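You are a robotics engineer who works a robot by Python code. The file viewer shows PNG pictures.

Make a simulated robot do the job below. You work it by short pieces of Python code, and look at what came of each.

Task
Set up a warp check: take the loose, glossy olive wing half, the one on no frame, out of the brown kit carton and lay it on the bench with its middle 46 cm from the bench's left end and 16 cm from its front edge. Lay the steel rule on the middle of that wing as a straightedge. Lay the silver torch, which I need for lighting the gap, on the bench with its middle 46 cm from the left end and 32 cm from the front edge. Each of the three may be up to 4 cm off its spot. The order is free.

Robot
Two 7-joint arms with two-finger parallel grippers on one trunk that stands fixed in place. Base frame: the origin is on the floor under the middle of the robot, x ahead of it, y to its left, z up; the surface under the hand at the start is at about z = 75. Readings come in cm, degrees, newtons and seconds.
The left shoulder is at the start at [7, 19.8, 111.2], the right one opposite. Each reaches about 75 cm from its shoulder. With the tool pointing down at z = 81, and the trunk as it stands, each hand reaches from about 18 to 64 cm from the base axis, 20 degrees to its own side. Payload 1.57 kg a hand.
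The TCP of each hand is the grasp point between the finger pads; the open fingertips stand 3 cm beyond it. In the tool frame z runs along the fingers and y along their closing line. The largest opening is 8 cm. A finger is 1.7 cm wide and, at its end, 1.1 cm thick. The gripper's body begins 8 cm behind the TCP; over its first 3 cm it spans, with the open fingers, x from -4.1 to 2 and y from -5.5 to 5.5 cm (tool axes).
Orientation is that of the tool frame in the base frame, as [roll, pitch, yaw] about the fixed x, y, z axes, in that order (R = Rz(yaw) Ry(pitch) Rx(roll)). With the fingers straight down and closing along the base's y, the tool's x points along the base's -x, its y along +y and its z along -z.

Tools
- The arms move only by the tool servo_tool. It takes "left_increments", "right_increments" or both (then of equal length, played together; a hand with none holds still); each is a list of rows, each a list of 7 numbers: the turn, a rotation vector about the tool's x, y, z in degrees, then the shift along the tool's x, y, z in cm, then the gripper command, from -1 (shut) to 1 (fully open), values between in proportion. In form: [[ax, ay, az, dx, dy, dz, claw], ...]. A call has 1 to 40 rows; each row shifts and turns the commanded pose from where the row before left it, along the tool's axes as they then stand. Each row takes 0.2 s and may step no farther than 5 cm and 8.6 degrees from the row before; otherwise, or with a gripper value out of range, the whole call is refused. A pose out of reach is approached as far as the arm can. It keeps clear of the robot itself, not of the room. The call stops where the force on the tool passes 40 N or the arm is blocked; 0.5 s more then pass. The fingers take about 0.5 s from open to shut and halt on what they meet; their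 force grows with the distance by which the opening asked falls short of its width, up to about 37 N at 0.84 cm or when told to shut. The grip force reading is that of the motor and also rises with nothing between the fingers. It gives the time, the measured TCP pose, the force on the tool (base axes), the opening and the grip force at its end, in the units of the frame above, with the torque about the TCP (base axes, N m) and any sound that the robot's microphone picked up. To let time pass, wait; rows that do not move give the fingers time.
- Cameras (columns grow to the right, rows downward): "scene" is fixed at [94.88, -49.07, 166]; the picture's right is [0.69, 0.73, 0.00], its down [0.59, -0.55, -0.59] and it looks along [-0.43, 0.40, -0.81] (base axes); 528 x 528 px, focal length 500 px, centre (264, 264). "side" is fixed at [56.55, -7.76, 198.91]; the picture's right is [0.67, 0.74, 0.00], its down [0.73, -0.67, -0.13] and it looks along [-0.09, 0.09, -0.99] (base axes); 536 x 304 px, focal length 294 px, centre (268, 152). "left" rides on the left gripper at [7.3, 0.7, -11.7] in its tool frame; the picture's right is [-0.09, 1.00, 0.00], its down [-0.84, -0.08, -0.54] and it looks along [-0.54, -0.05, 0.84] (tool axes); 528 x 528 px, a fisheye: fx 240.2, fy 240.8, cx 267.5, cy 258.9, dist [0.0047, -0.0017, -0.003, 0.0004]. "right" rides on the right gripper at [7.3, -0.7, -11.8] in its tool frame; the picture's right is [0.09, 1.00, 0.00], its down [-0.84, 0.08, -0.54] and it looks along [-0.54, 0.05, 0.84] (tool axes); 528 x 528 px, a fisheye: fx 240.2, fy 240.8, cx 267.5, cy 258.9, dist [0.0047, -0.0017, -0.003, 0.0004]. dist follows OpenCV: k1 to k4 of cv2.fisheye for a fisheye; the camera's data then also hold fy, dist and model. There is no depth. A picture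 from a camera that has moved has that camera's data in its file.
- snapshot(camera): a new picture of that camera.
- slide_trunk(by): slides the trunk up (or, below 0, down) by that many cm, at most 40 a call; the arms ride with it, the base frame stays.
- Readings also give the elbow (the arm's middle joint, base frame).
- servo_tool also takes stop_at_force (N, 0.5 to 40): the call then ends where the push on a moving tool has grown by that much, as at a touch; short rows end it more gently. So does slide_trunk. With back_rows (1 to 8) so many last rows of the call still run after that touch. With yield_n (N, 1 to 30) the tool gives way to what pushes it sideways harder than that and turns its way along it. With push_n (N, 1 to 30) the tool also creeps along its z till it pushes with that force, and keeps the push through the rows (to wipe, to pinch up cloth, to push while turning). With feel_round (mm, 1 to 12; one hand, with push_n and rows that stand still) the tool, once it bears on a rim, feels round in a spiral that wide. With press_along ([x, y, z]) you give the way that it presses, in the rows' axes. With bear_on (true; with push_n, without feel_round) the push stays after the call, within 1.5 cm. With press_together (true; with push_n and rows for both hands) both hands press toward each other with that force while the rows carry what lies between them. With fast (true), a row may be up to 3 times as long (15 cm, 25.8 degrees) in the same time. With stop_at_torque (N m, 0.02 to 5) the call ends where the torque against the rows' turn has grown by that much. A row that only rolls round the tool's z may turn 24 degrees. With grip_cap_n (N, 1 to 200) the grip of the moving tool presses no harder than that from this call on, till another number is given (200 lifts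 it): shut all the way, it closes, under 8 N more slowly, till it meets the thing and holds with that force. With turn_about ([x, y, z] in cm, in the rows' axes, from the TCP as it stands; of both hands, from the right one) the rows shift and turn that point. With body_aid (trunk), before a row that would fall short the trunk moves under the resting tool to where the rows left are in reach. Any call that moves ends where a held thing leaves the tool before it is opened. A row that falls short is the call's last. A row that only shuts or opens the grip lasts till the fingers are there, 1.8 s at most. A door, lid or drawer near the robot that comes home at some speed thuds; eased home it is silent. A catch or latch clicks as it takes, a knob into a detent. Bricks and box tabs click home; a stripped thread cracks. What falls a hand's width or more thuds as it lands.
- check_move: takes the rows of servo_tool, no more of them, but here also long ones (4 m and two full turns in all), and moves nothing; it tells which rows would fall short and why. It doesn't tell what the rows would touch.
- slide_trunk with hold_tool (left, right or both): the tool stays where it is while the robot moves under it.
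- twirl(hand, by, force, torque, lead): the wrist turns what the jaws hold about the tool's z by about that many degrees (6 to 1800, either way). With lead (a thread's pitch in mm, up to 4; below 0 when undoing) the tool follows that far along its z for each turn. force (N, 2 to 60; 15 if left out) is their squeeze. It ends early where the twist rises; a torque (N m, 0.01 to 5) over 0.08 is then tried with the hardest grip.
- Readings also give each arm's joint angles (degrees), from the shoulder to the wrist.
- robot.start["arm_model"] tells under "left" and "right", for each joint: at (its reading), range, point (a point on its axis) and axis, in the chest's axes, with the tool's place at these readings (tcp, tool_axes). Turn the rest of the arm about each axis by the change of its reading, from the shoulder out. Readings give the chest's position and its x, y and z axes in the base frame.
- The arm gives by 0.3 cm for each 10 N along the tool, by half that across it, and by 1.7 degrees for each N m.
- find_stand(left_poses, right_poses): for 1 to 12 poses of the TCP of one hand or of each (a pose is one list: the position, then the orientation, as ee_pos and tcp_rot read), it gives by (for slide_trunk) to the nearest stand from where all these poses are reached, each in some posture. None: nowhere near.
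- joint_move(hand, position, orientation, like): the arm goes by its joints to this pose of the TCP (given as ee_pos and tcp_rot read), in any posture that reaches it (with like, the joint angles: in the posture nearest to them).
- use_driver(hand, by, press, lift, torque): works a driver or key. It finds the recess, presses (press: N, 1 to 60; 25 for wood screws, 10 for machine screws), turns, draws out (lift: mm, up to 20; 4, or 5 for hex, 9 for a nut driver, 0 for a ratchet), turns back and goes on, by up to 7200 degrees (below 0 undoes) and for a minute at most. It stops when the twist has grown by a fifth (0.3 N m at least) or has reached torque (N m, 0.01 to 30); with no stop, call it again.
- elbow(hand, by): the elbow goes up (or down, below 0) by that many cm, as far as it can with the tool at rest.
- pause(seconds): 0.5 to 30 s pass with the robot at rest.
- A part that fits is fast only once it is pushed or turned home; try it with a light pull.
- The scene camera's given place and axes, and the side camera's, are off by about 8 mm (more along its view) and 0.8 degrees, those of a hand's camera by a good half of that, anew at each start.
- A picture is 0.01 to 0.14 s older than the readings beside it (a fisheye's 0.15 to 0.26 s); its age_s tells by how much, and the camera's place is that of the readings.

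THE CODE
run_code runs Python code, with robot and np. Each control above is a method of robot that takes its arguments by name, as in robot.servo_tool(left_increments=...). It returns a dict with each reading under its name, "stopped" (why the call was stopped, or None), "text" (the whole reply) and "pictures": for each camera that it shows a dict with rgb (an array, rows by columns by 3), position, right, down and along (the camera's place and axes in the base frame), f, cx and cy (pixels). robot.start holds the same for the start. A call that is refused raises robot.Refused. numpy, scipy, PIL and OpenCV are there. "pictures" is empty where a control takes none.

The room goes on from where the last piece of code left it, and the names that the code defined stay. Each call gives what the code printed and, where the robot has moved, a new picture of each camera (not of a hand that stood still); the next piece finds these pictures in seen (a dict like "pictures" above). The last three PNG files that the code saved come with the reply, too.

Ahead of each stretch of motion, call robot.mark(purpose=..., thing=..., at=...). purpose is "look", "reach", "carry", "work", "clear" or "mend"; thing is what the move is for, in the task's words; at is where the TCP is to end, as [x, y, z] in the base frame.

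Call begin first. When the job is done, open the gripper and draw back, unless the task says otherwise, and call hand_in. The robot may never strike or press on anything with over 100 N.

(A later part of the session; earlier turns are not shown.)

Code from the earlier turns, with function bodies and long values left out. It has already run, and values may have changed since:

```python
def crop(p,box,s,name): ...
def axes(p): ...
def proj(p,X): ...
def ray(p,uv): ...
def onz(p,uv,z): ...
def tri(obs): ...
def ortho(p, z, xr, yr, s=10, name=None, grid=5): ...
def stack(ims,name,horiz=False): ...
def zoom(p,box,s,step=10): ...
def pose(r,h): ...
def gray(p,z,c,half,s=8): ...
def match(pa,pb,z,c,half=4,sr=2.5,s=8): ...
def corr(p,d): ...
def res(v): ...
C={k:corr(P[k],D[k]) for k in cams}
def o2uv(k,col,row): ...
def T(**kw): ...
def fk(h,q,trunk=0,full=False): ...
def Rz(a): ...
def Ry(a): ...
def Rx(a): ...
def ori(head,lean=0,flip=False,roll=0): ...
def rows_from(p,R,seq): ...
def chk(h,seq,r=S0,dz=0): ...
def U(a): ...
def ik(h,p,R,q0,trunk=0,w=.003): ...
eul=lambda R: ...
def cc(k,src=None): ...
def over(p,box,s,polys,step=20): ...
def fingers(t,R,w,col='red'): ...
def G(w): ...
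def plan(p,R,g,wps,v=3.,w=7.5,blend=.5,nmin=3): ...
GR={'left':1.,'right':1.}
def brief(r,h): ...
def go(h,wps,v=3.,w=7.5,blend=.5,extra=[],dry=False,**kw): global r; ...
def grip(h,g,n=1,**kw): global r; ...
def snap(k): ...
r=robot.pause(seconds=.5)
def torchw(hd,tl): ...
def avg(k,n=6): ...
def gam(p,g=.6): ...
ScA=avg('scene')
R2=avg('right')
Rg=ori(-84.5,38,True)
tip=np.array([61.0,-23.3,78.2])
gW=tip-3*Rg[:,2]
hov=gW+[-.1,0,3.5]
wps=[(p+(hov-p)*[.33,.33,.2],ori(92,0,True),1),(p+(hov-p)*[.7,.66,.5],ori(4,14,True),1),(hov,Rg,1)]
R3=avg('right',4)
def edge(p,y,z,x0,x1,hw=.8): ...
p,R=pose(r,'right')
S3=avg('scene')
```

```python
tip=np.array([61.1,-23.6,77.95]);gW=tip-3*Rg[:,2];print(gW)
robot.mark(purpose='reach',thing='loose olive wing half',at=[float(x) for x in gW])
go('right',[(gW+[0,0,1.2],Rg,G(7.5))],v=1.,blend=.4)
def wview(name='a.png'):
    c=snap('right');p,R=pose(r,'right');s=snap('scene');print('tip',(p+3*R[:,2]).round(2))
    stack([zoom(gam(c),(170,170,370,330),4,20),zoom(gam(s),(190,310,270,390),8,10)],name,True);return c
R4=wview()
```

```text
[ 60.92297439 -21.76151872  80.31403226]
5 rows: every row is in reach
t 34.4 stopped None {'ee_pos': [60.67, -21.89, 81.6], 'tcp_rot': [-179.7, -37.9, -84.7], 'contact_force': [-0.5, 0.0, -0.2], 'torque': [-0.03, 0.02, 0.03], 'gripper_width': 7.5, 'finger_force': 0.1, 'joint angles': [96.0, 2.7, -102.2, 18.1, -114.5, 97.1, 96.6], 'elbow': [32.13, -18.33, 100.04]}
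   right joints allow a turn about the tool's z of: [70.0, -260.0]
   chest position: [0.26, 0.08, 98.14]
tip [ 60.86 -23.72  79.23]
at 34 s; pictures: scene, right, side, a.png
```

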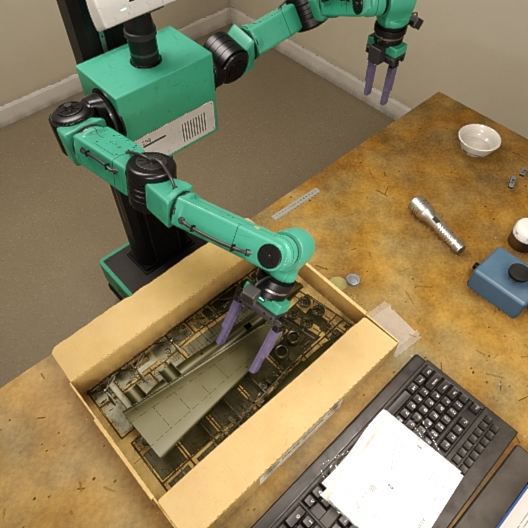

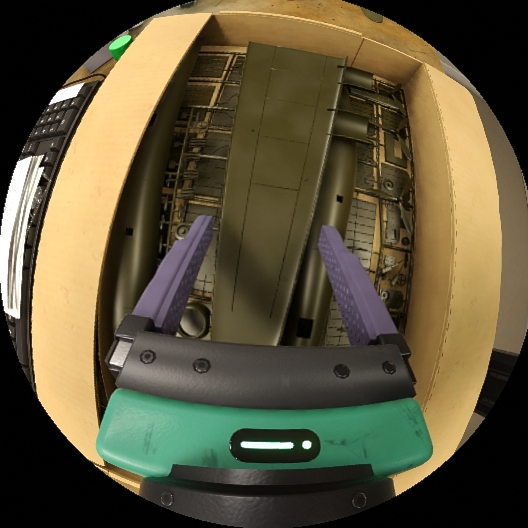

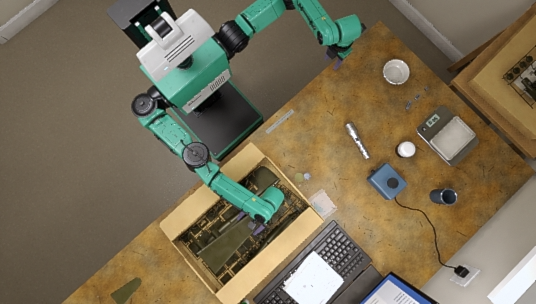

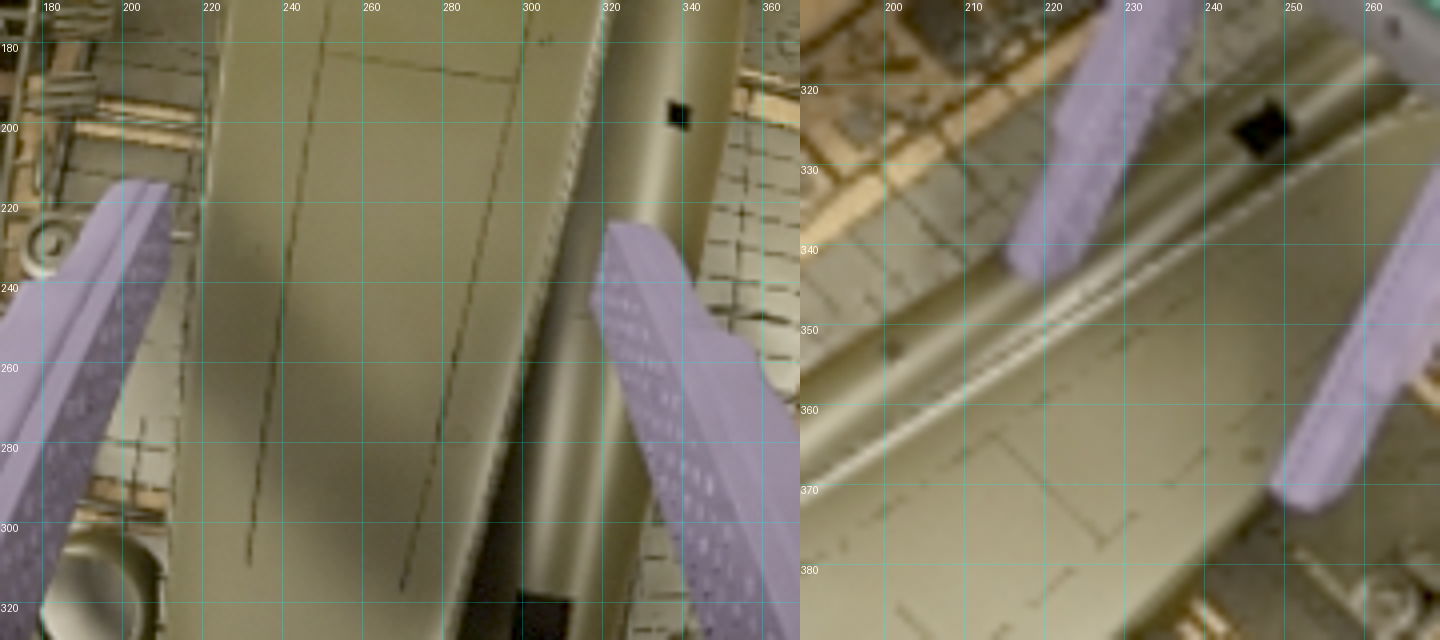

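```python
tip=np.array([61.1,-23.65,77.7]);gW=tip-3*Rg[:,2]
go('right',[(gW,Rg,G(7.5))],v=.25,blend=.2,stop_at_force=3)
R5=wview()
```

```text
8 rows: every row is in reach
t 36.3 stopped stopped in row 7 (right hand): the force on the tool changed by as much as was asked; the commanded pose now lies on the row's line, as far along as the tool got {'ee_pos': [60.9, -21.81, 80.6], 'tcp_rot': [-180.0, -38.1, -84.5], 'contact_force': [-0.2, -0.5, 0.7], 'torque': [-0.01, 0.05, 0.0], 'gripper_width': 7.5, 'finger_force': 0.0, 'joint angles': [94.3, -0.2, -102.1, 12.6, -115.2, 95.5, 94.7], 'elbow': [31.58, -17.04, 99.58]}
   right joints allow a turn about the tool's z of: [80.0, -260.0]
   chest position: [0.25, 0.09, 98.14]
   stopped in row 7 (right hand): the force on the tool changed by as much as was asked; the commanded pose now lies on the row's line, as far along as the tool got
tip [ 61.08 -23.65  78.24]
at 36 s; pictures: scene, right, side, a.png
```

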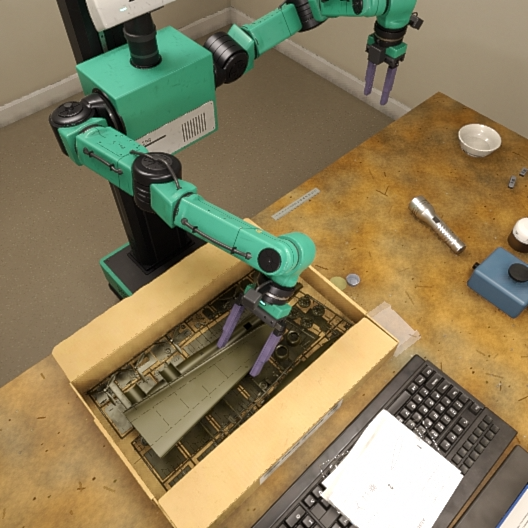

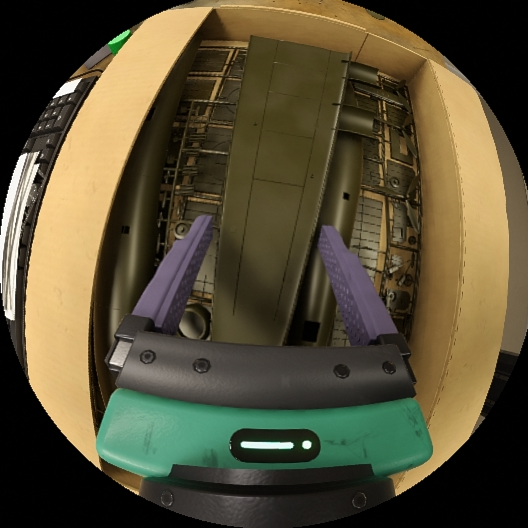

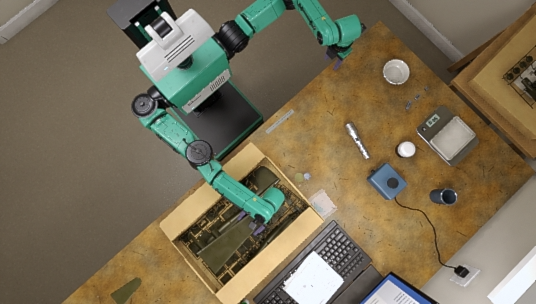

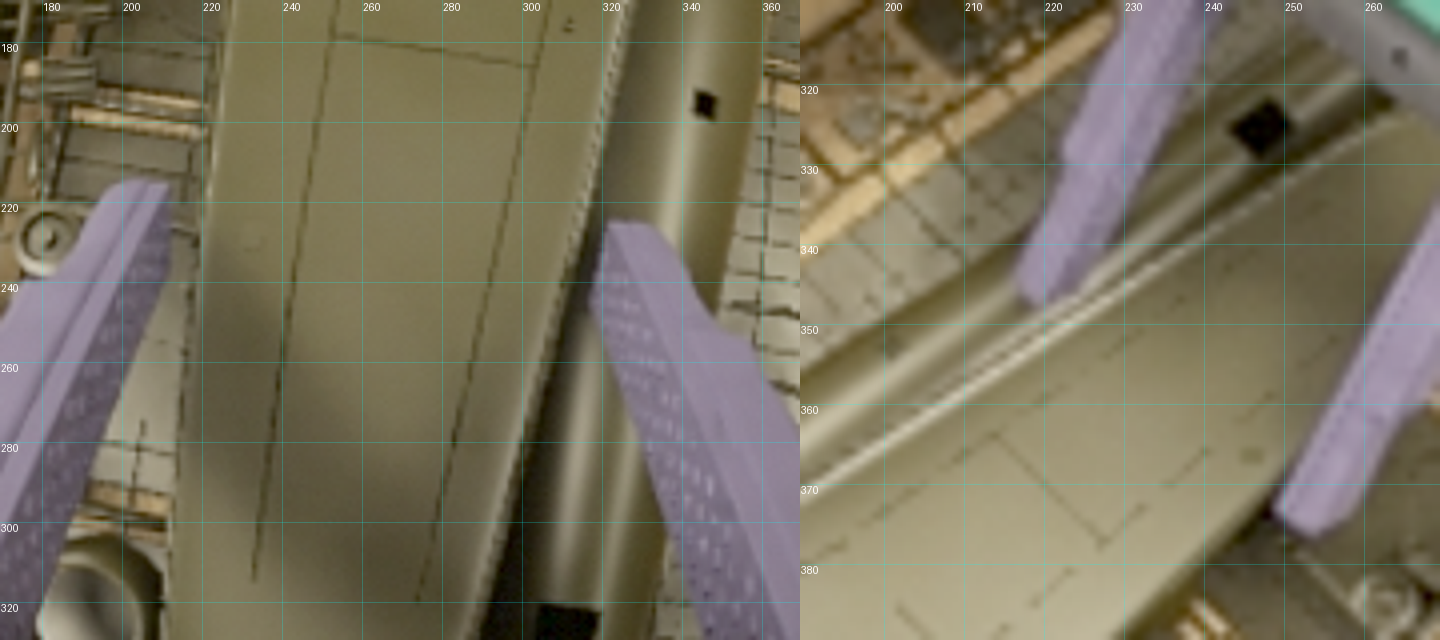

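```python
p,R=pose(r,'right')
rows=rows_from(p,R,[(p+[.03,0,0],R,G(6.9)),(p+[.08,0,-.12],R,G(6.9)),(p+[.1,0,-.27],R,G(6.9)),(p+[.1,0,-.27],R,G(6.9)),(p+[.1,0,-.27],R,-1),(p+[.1,0,-.27],R,-1)])
r=robot.servo_tool(right_increments=rows,grip_cap_n=32);GR['right']=-1;brief(r,'right')
R6=wview()
```

```text
t 38.0 stopped None {'ee_pos': [61.02, -21.84, 80.46], 'tcp_rot': [179.6, -38.0, -84.2], 'contact_force': [0.0, -1.8, 4.3], 'mean force': [0.08, -0.27, 4.17], 'torque': [-0.07, 0.19, 0.0], 'gripper_width': 6.44, 'finger_force': 29.8, 'joint angles': [93.4, -3.2, -101.7, 6.9, -115.7, 94.5, 92.1], 'elbow': [31.62, -15.71, 99.22]}
   right joints allow a turn about the tool's z of: [80.0, -260.0]
   chest position: [0.18, 0.22, 98.13]
tip [ 61.19 -23.68  78.1 ]
at 38 s; pictures: scene, right, side, a.png
```

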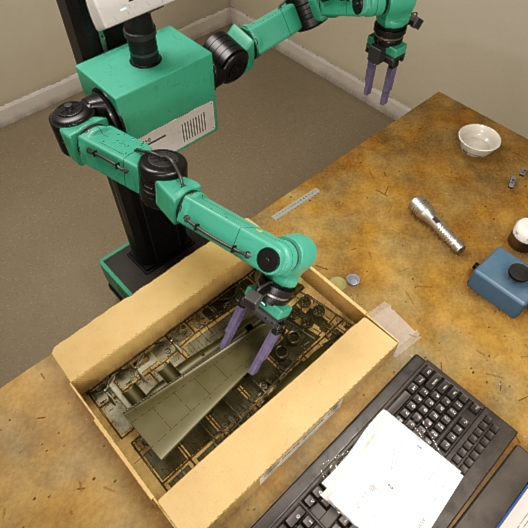

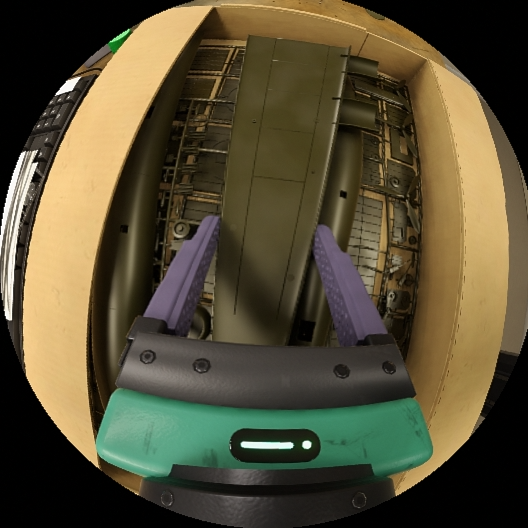

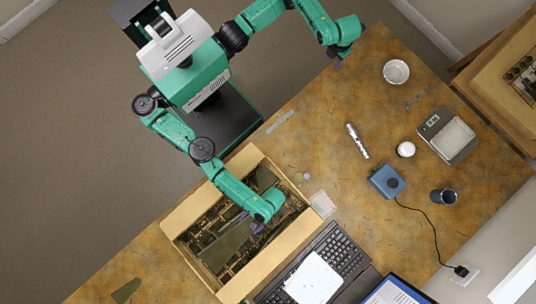

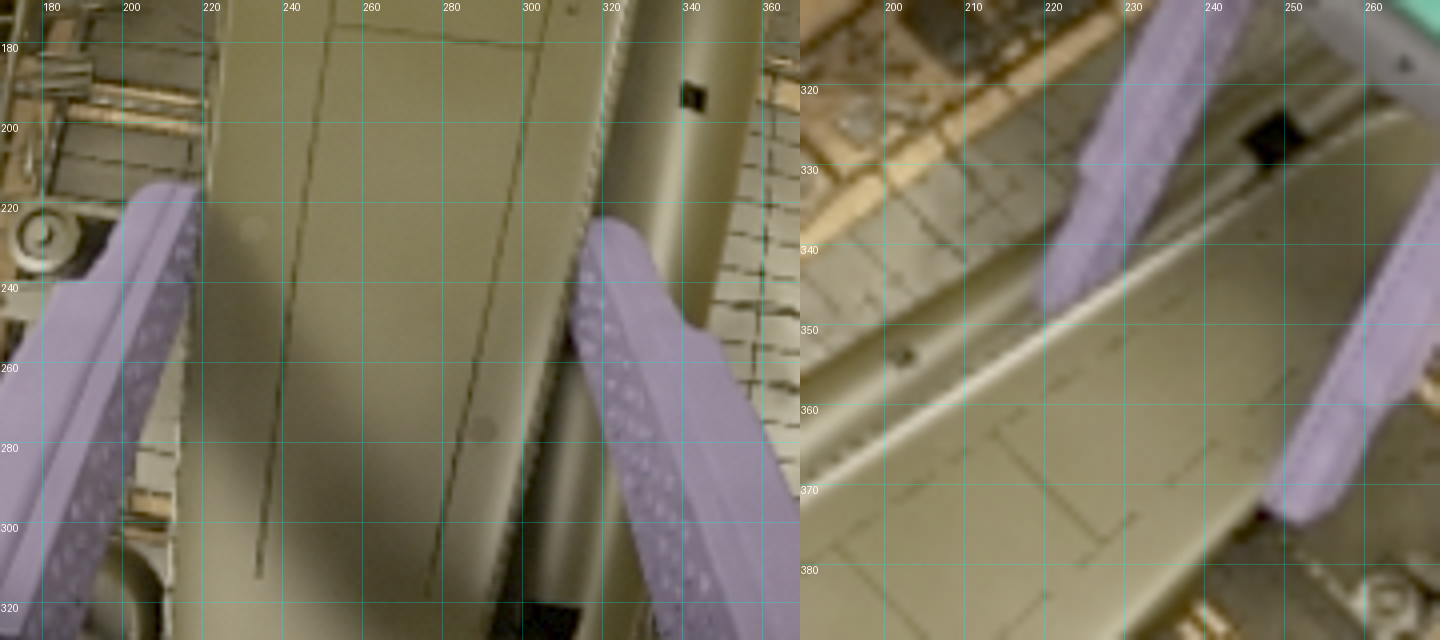

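```python
pG,RG=pose(r,'right')
robot.mark(purpose='carry',thing='loose olive wing half',at=[48.9,26.5,77.8])
go('right',[(pG+[-.2,0,2.5],RG,-1)],v=1.,blend=.5)
R7=wview()
stack([zoom(gam(c),(190,20,390,340),3,20) for c in (R6,R7)],'b.png',True)
```

```text
6 rows: every row is in reach
t 39.8 stopped None {'ee_pos': [60.82, -21.73, 82.63], 'tcp_rot': [180.0, -37.8, -84.4], 'contact_force': [-0.1, 0.3, -0.6], 'torque': [0.02, -0.01, -0.02], 'gripper_width': 6.44, 'finger_force': 29.2, 'joint angles': [96.8, 0.8, -101.9, 14.5, -114.6, 97.6, 94.0], 'elbow': [31.72, -17.4, 100.41]}
   right joints allow a turn about the tool's z of: [80.0, -260.0]
   chest position: [0.37, 0.08, 98.13]
tip [ 61.   -23.56  80.26]
at 40 s; pictures: scene, right, side, a.png, b.png
```

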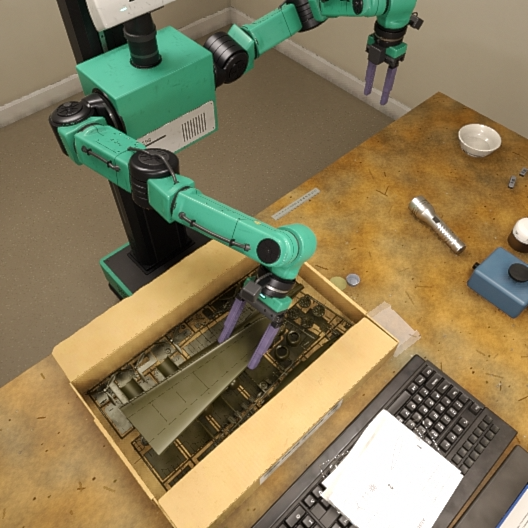

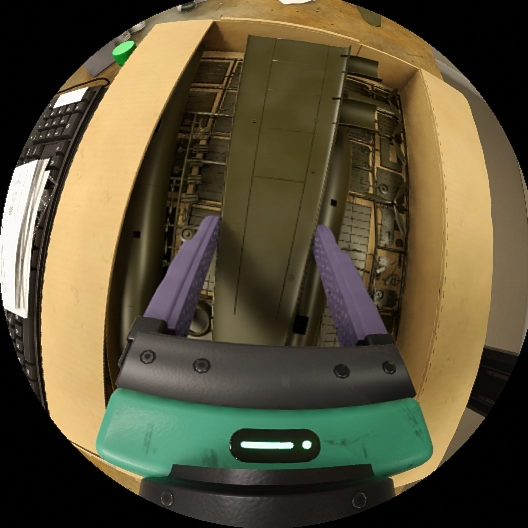

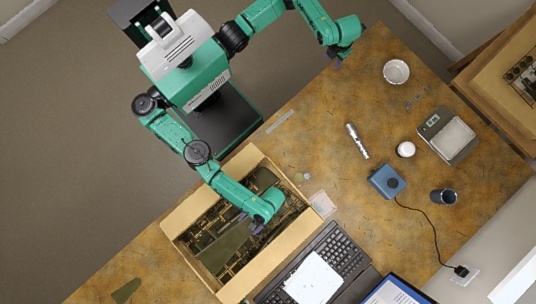

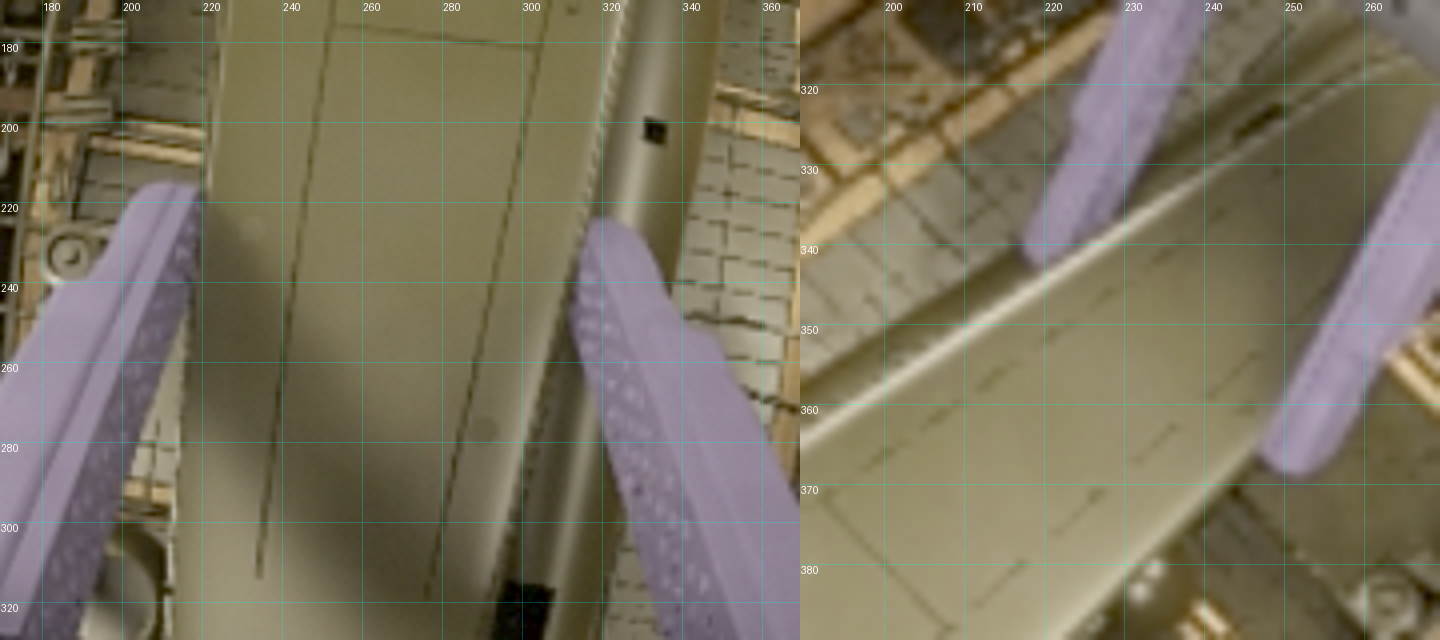

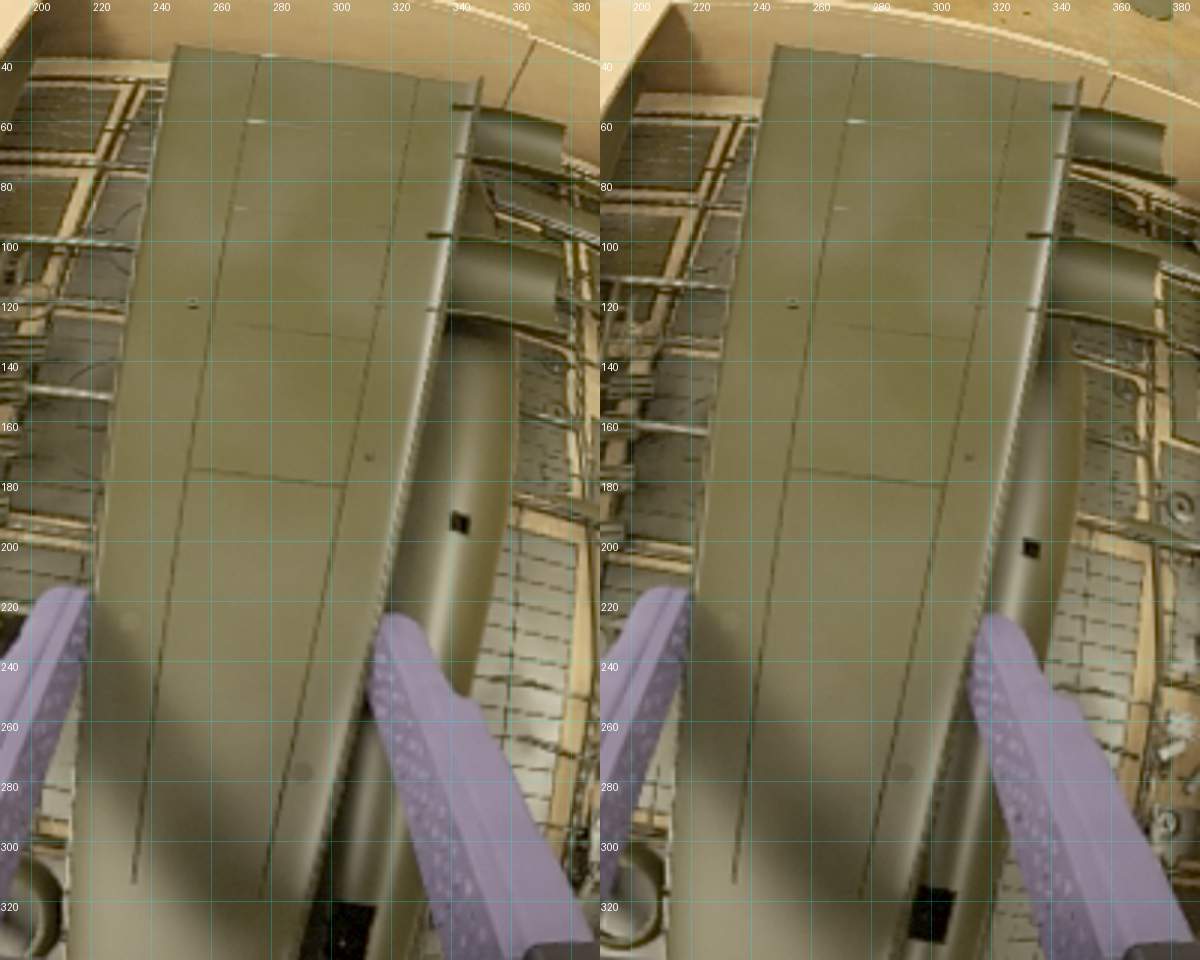

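```python
S4=avg('scene',4);D4=avg('side',4)
stack([ortho(gam(c),81.1,(48,70),(-50,-8),22) for c in (R7,S4)],'a.png')
p,R=pose(r,'right')
for n,uv,z in [('root far',(248,34.5),81.1),('root near',(349.5,45.5),81.2),('nac2',(377.5,60),81.1),('nac1',(376,129),80.85)]:
    print(n,onz(R7,uv,z).round(2))
```

```text
root far [ 66.6  -44.62  81.1 ]
root near [ 55.59 -46.43  81.2 ]
nac2 [ 52.23 -45.46  81.1 ]
nac1 [ 53.14 -34.41  80.85]
at 40 s; pictures: a.png
```

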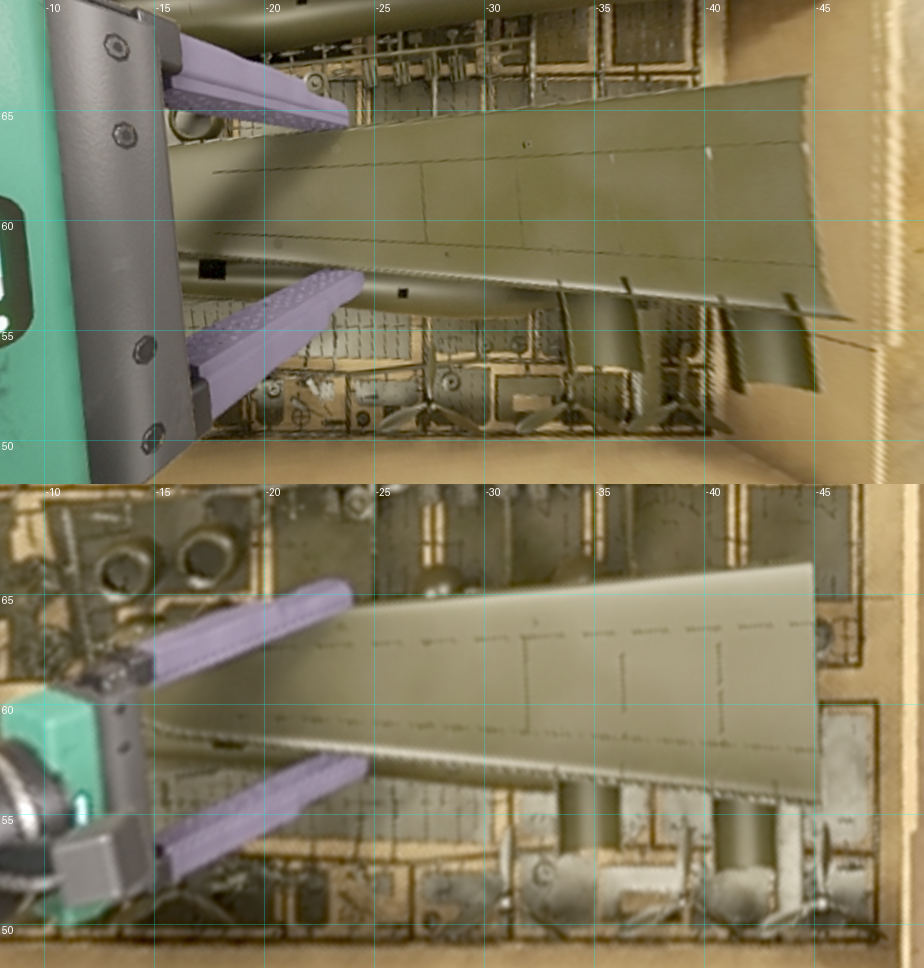

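```python
p,R=pose(r,'right')
cW=np.array([60.95,-28.65,80.7]);cWt=R.T@(cW-p)   # wing middle in the tool frame
al=81
Rp=ori(al+5.4,36,True);pp=np.array([48.75,32.8,0])-Rp@cWt;pp[2]=77.85;print(pp)
wps=[(p+[-1,.3,4.3],R,-1),([58.5,-10,87.3],ori(-42,38,True),-1),([55.5,2,87.3],ori(1,38,True),-1),([52,14,86.5],ori(44,37,True),-1),(pp+[0,-.3,6],Rp,-1),(pp+[0,0,1.8],Rp,-1)]
print(chk('right',wps+[(pp,Rp,-1)],r))
robot.mark(purpose='carry',thing='loose olive wing half',at=[float(x) for x in pp])
go('right',wps,v=2.2,w=6.2,blend=.9)
R8=snap('right');S5=snap('scene');L5=snap('left');D5=snap('side')
stack([ortho(gam(c),77.9,(36,66),(10,56),18) for c in (R8,L5)],'a.png')
```

```text
[47.7759702  26.01213348 77.85      ]
every row is in reach
36 rows: every row is in reach
t 47.4 stopped None {'ee_pos': [47.81, 25.99, 79.79], 'tcp_rot': [-179.9, -36.0, 86.3], 'contact_force': [0.2, 0.1, 0.3], 'torque': [-0.03, 0.03, 0.0], 'gripper_width': 6.44, 'finger_force': 29.5, 'joint angles': [81.8, -17.8, -80.0, 31.2, -80.5, 62.1, -44.1], 'elbow': [29.78, -9.79, 95.59]}
   right joints allow a turn about the tool's z of: [210.0, -120.0]
   chest position: [0.26, 0.17, 98.16]
at 47 s; pictures: scene, right, side, a.png
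```

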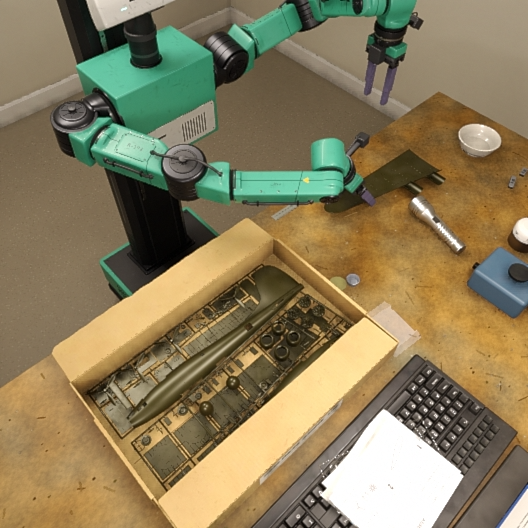

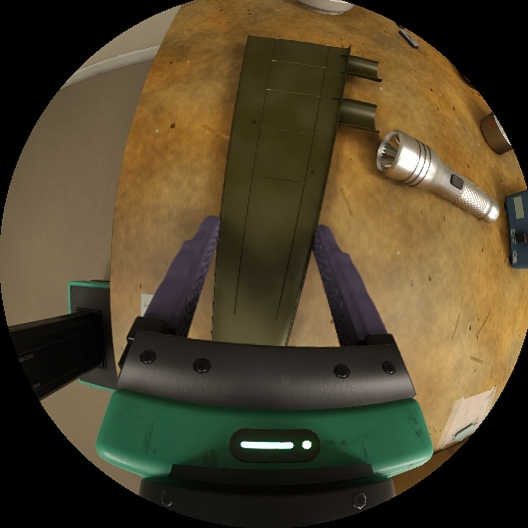

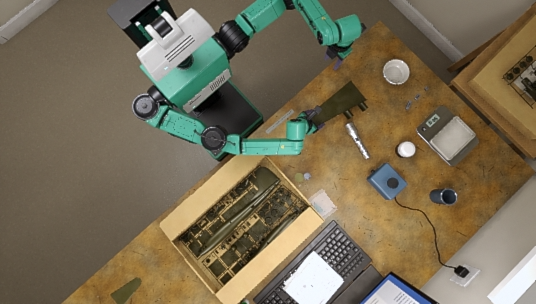

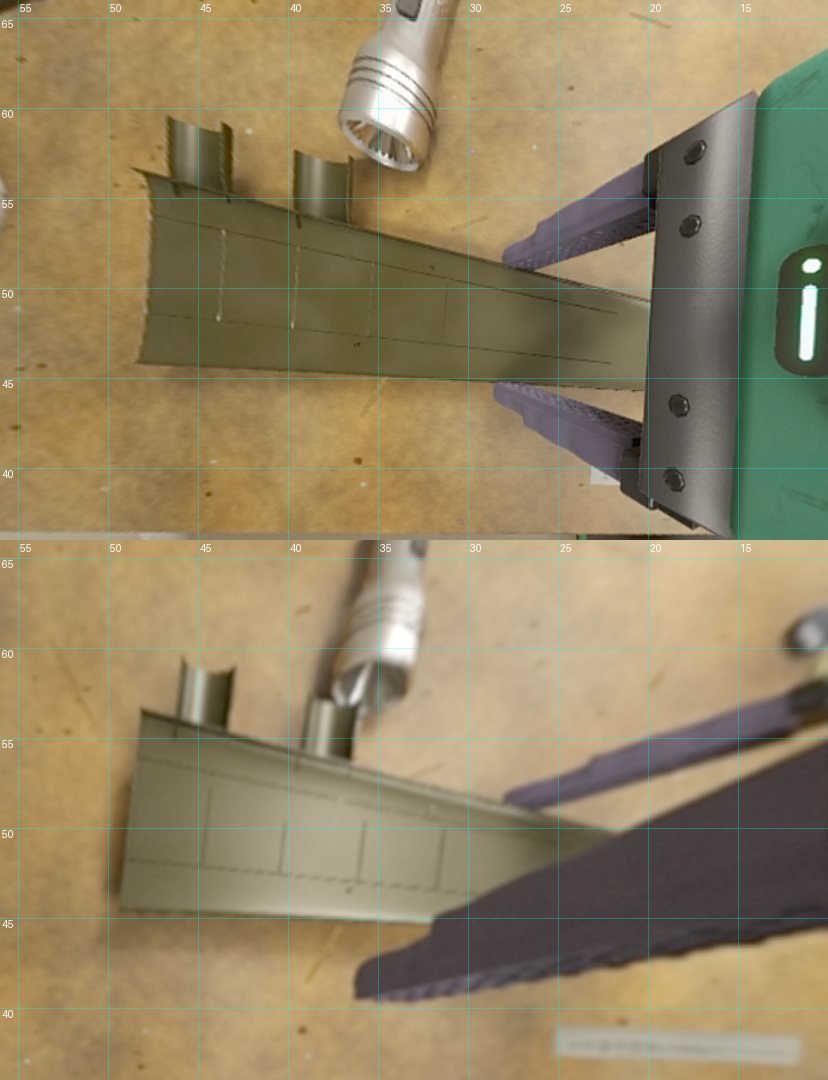

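```python
go('right',[(pp+[0,0,-.25],Rp,-1)],v=.35,blend=.2,stop_at_force=2.5)
R9=snap('right')
stack([zoom(gam(c),(190,20,420,340),2.6,20) for c in (R8,R9)],'b.png',True)
```

```text
8 rows: every row is in reach
t 49.6 stopped stopped in row 8 (right hand): the force on the tool changed by as much as was asked; the commanded pose now lies on the row's line, as far along as the tool got {'ee_pos': [47.83, 25.95, 77.9], 'tcp_rot': [-179.9, -35.9, 86.4], 'contact_force': [1.3, 0.4, 0.5], 'torque': [-0.02, -0.06, -0.02], 'gripper_width': 6.44, 'finger_force': 29.5, 'joint angles': [79.8, -18.3, -80.8, 30.2, -80.8, 60.6, -45.4], 'elbow': [29.56, -9.63, 94.53]}
   right joints allow a turn about the tool's z of: [220.0, -120.0]
   chest position: [0.25, 0.17, 98.15]
   stopped in row 8 (right hand): the force on the tool changed by as much as was asked; the commanded pose now lies on the row's line, as far along as the tool got
at 50 s; pictures: scene, right, side, b.png
```

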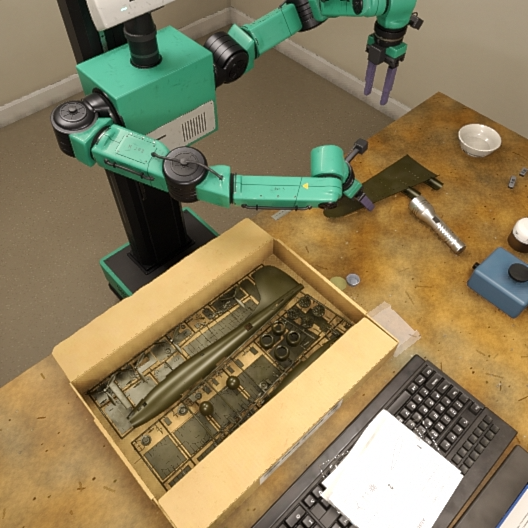

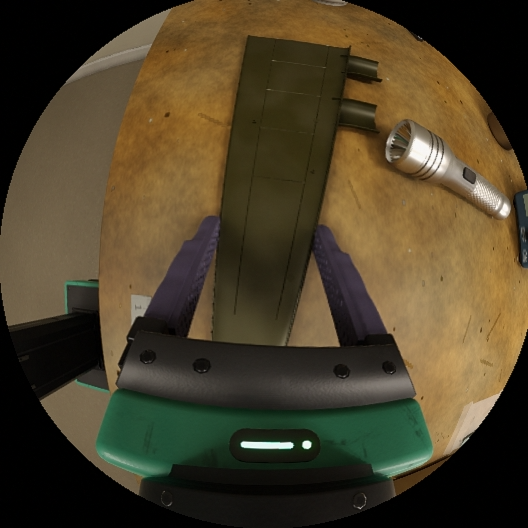

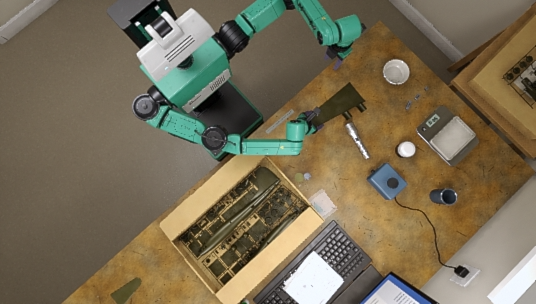

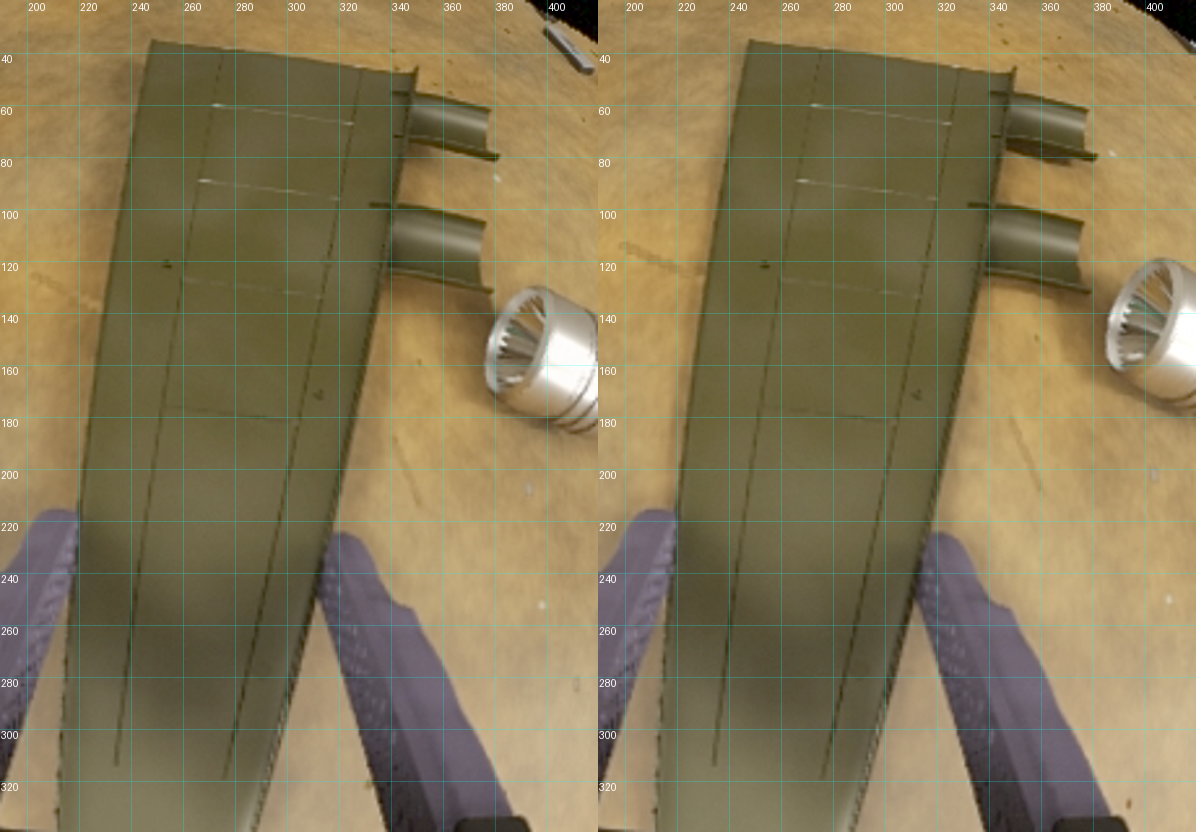

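```python
park=np.array([43,-7,91.])
robot.mark(purpose='clear',thing='loose olive wing half',at=[float(x) for x in park])
grip('right',1)
p,R=pose(r,'right')
go('right',[(p+[-.3,-2,6],R,1),(park,R,1)],v=3.5,blend=.6)
S6=avg('scene',4);L6=avg('left',3);D6=avg('side',4)
stack([ortho(gam(c),75.5,(33,66),(4,56),16) for c in (S6,D6)],'a.png')
ortho(gam(L6),75.0,(33,66),(4,56),20,'b.png')
```

```text
t 50.7 stopped None {'ee_pos': [47.65, 25.72, 78.03], 'tcp_rot': [-179.8, -35.8, 86.1], 'contact_force': [-0.2, 0.2, 0.5], 'mean force': [-0.08, 0.31, 0.66], 'torque': [0.0, -0.02, -0.01], 'gripper_width': 7.97, 'finger_force': 0.1, 'joint angles': [79.8, -17.6, -80.8, 31.5, -81.0, 60.6, -44.7], 'elbow': [29.7, -9.65, 94.55]}
   right joints allow a turn about the tool's z of: [210.0, -120.0]
   chest position: [0.26, 0.17, 98.16]
14 rows: every row is in reach
t 54.2 stopped None {'ee_pos': [43.06, -6.84, 90.94], 'tcp_rot': [-179.8, -35.8, 86.2], 'contact_force': [0.2, 0.1, -0.4], 'torque': [-0.02, 0.0, -0.01], 'gripper_width': 7.97, 'finger_force': 0.1, 'joint angles': [81.6, 53.4, -65.0, 96.3, -68.4, 82.4, -42.6], 'elbow': [23.93, -38.43, 96.81]}
   right joints allow a turn about the tool's z of: [220.0, -130.0]
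   chest position: [0.31, 0.05, 98.16]
at 54 s; pictures: scene, right, side, a.png, b.png
```

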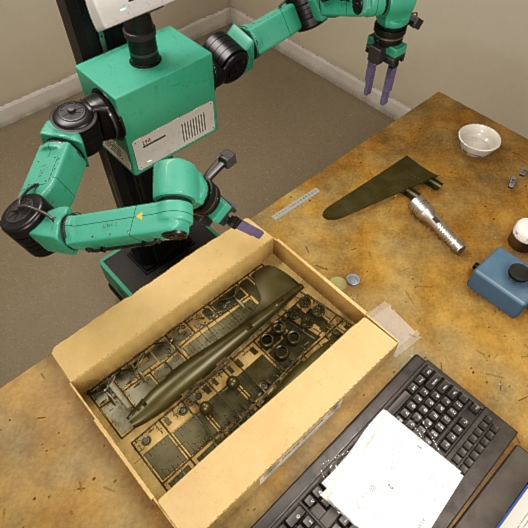

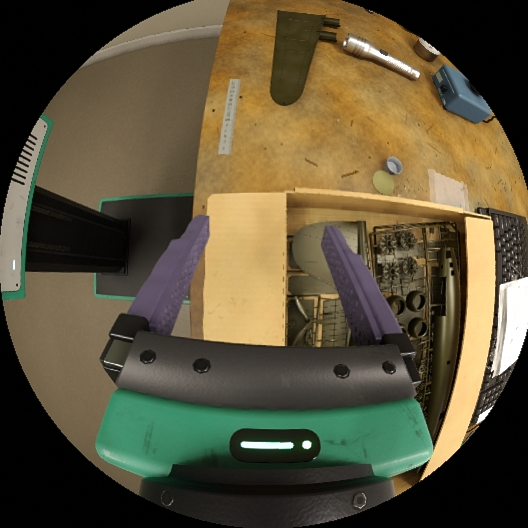

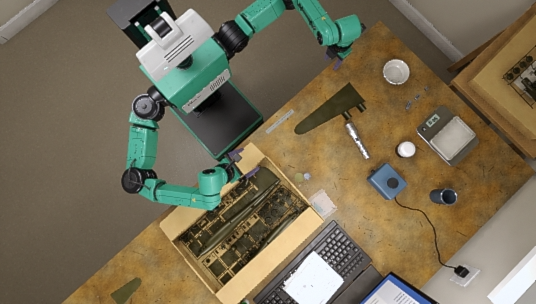

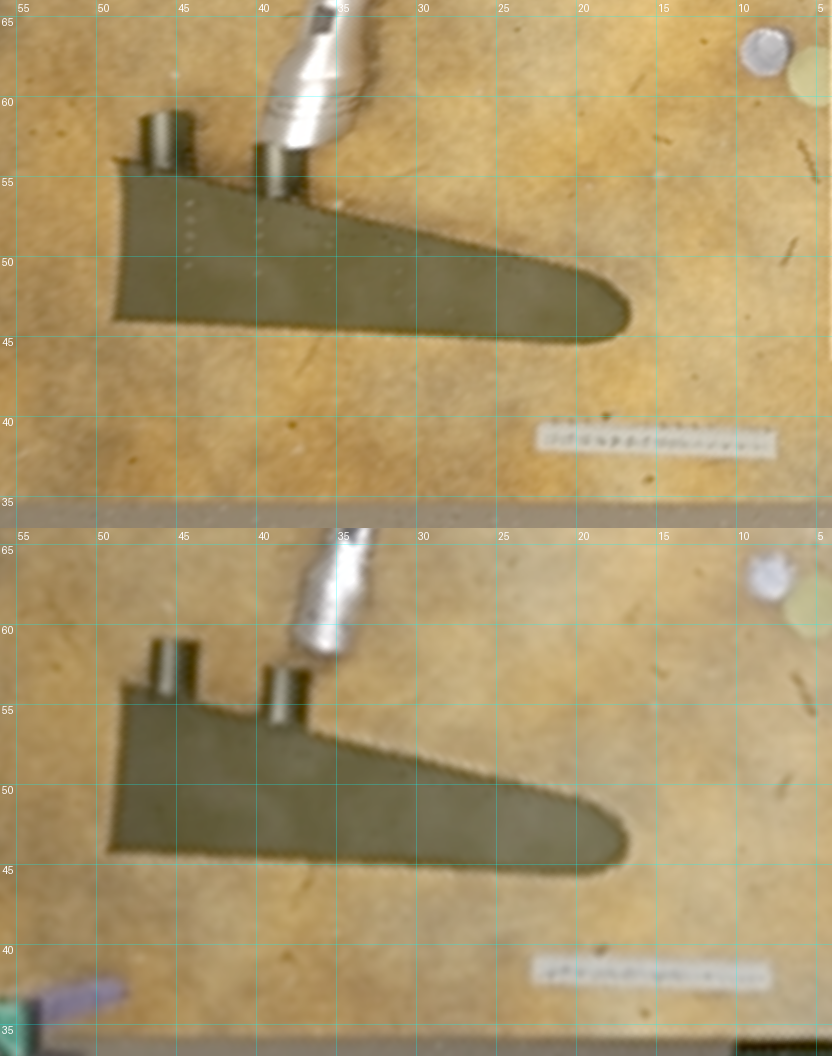

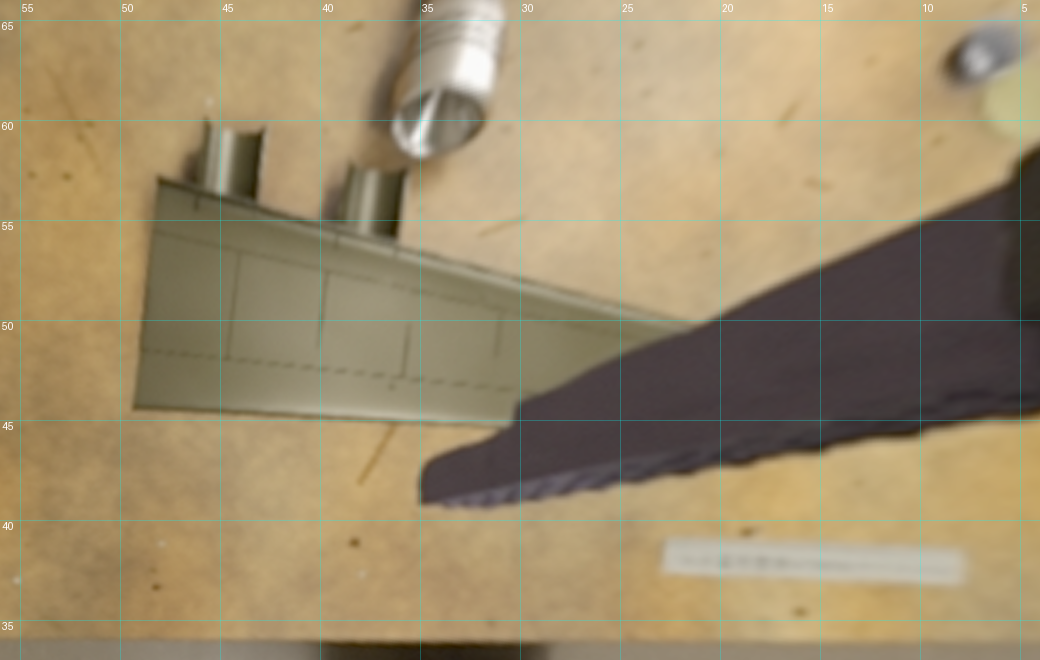

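```python
Rr_=ori(-92.1);gR=np.array([38.15,15.4,78.0])
robot.mark(purpose='reach',thing='steel rule',at=[float(x) for x in gR])
wps=[(gR+[0,.5,5],Rr_,G(3.2)),(gR+[0,0,1.3],Rr_,G(3.2))]
print(chk('left',wps+[(gR,Rr_,0),(gR+[0,0,4],Rr_,0),([49,33.6,82],ori(-99),0),([49,33.6,78.3],ori(-99),0)],r))
go('left',wps,v=3.2,blend=.7)
L7=avg('left',3);p,R=pose(r,'left')
stack([zoom(L7,(180,100,360,360),3,20),ortho(L7,75.0,(33,43),(6,25),36,grid=2)],'a.png',True)
```

```text
every row is in reach
14 rows: every row is in reach
t 58.0 stopped None {'ee_pos': [38.14, 15.62, 79.08], 'tcp_rot': [179.7, -0.1, 88.0], 'contact_force': [-1.0, 0.7, 0.2], 'torque': [0.0, -0.03, -0.01], 'gripper_width': 3.08, 'finger_force': 0.0, 'joint angles': [128.8, 54.2, -124.6, 133.8, 104.5, -74.4, -21.1], 'elbow': [20.68, 39.0, 107.18]}
   left joints allow a turn about the tool's z of: [150.0, -200.0]
   chest position: [0.3, -0.02, 98.2]
at 58 s; pictures: scene, left, side, a.png
```

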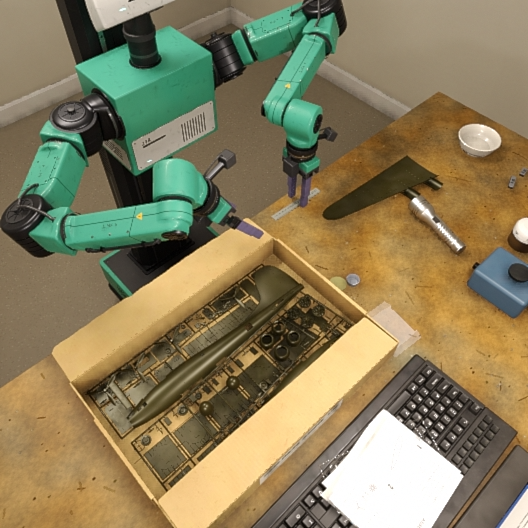

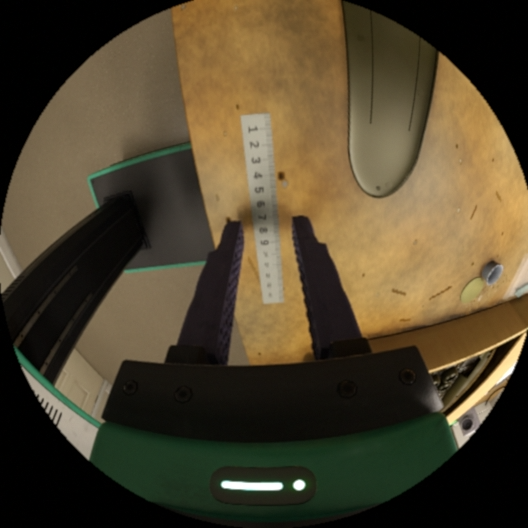

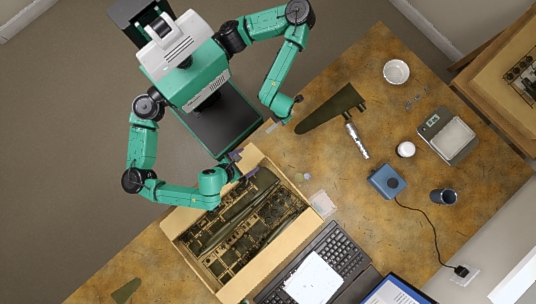

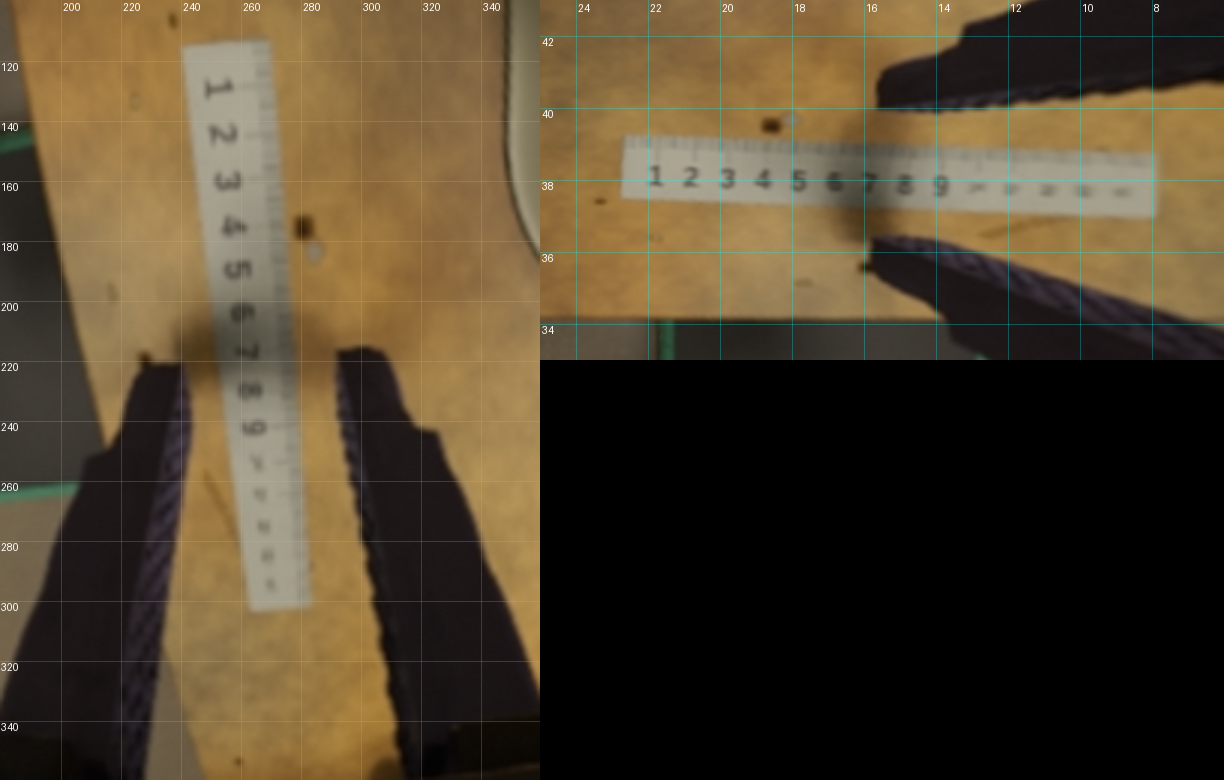

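```python
gR=np.array([38.1,15.3,77.75])
go('left',[(gR,Rr_,G(2.8))],v=.3,blend=.2,stop_at_force=3)
if pose(r,'left')[0][2]<78.25:
    r=robot.servo_tool(left_increments=[[0,0,0,0,0,0,G(2.8)],[0,0,0,0,0,0,-1],[0,0,0,0,0,0,-1]],push_n=4,grip_cap_n=14);GR['left']=-1;brief(r,'left')
L8=snap('left');zoom(gam(L8),(180,80,360,340),3.5,20).save('a.png')
```

```text
6 rows: every row is in reach
t 59.9 stopped stopped in row 6 (left hand): the force on the tool changed by as much as was asked; the commanded pose now lies on the row's line, as far along as the tool got {'ee_pos': [38.26, 15.18, 77.97], 'tcp_rot': [-179.8, 0.1, 88.0], 'contact_force': [-0.4, 0.1, -0.4], 'torque': [-0.01, 0.01, -0.01], 'gripper_width': 2.82, 'finger_force': 0.1, 'joint angles': [127.0, 53.6, -125.2, 133.6, 103.0, -72.9, -20.6], 'elbow': [21.32, 38.63, 106.8]}
   left joints allow a turn about the tool's z of: [150.0, -200.0]
   chest position: [0.3, -0.03, 98.2]
   stopped in row 6 (left hand): the force on the tool changed by as much as was asked; the commanded pose now lies on the row's line, as far along as the tool got
t 61.8 stopped None {'ee_pos': [38.28, 15.19, 77.94], 'tcp_rot': [179.9, 0.0, 87.9], 'contact_force': [1.9, 0.7, 4.9], 'mean force': [0.67, 0.54, 3.63], 'torque': [0.02, 0.0, -0.03], 'gripper_width': 1.76, 'finger_force': 10.6, 'joint angles': [126.9, 53.6, -125.2, 133.7, 102.6, -72.8, -20.4], 'elbow': [21.32, 38.63, 106.8]}
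   left joints allow a turn about the tool's z of: [150.0, -200.0]
   chest position: [0.28, -0.03, 98.21]
at 62 s; pictures: scene, left, side, a.png
```

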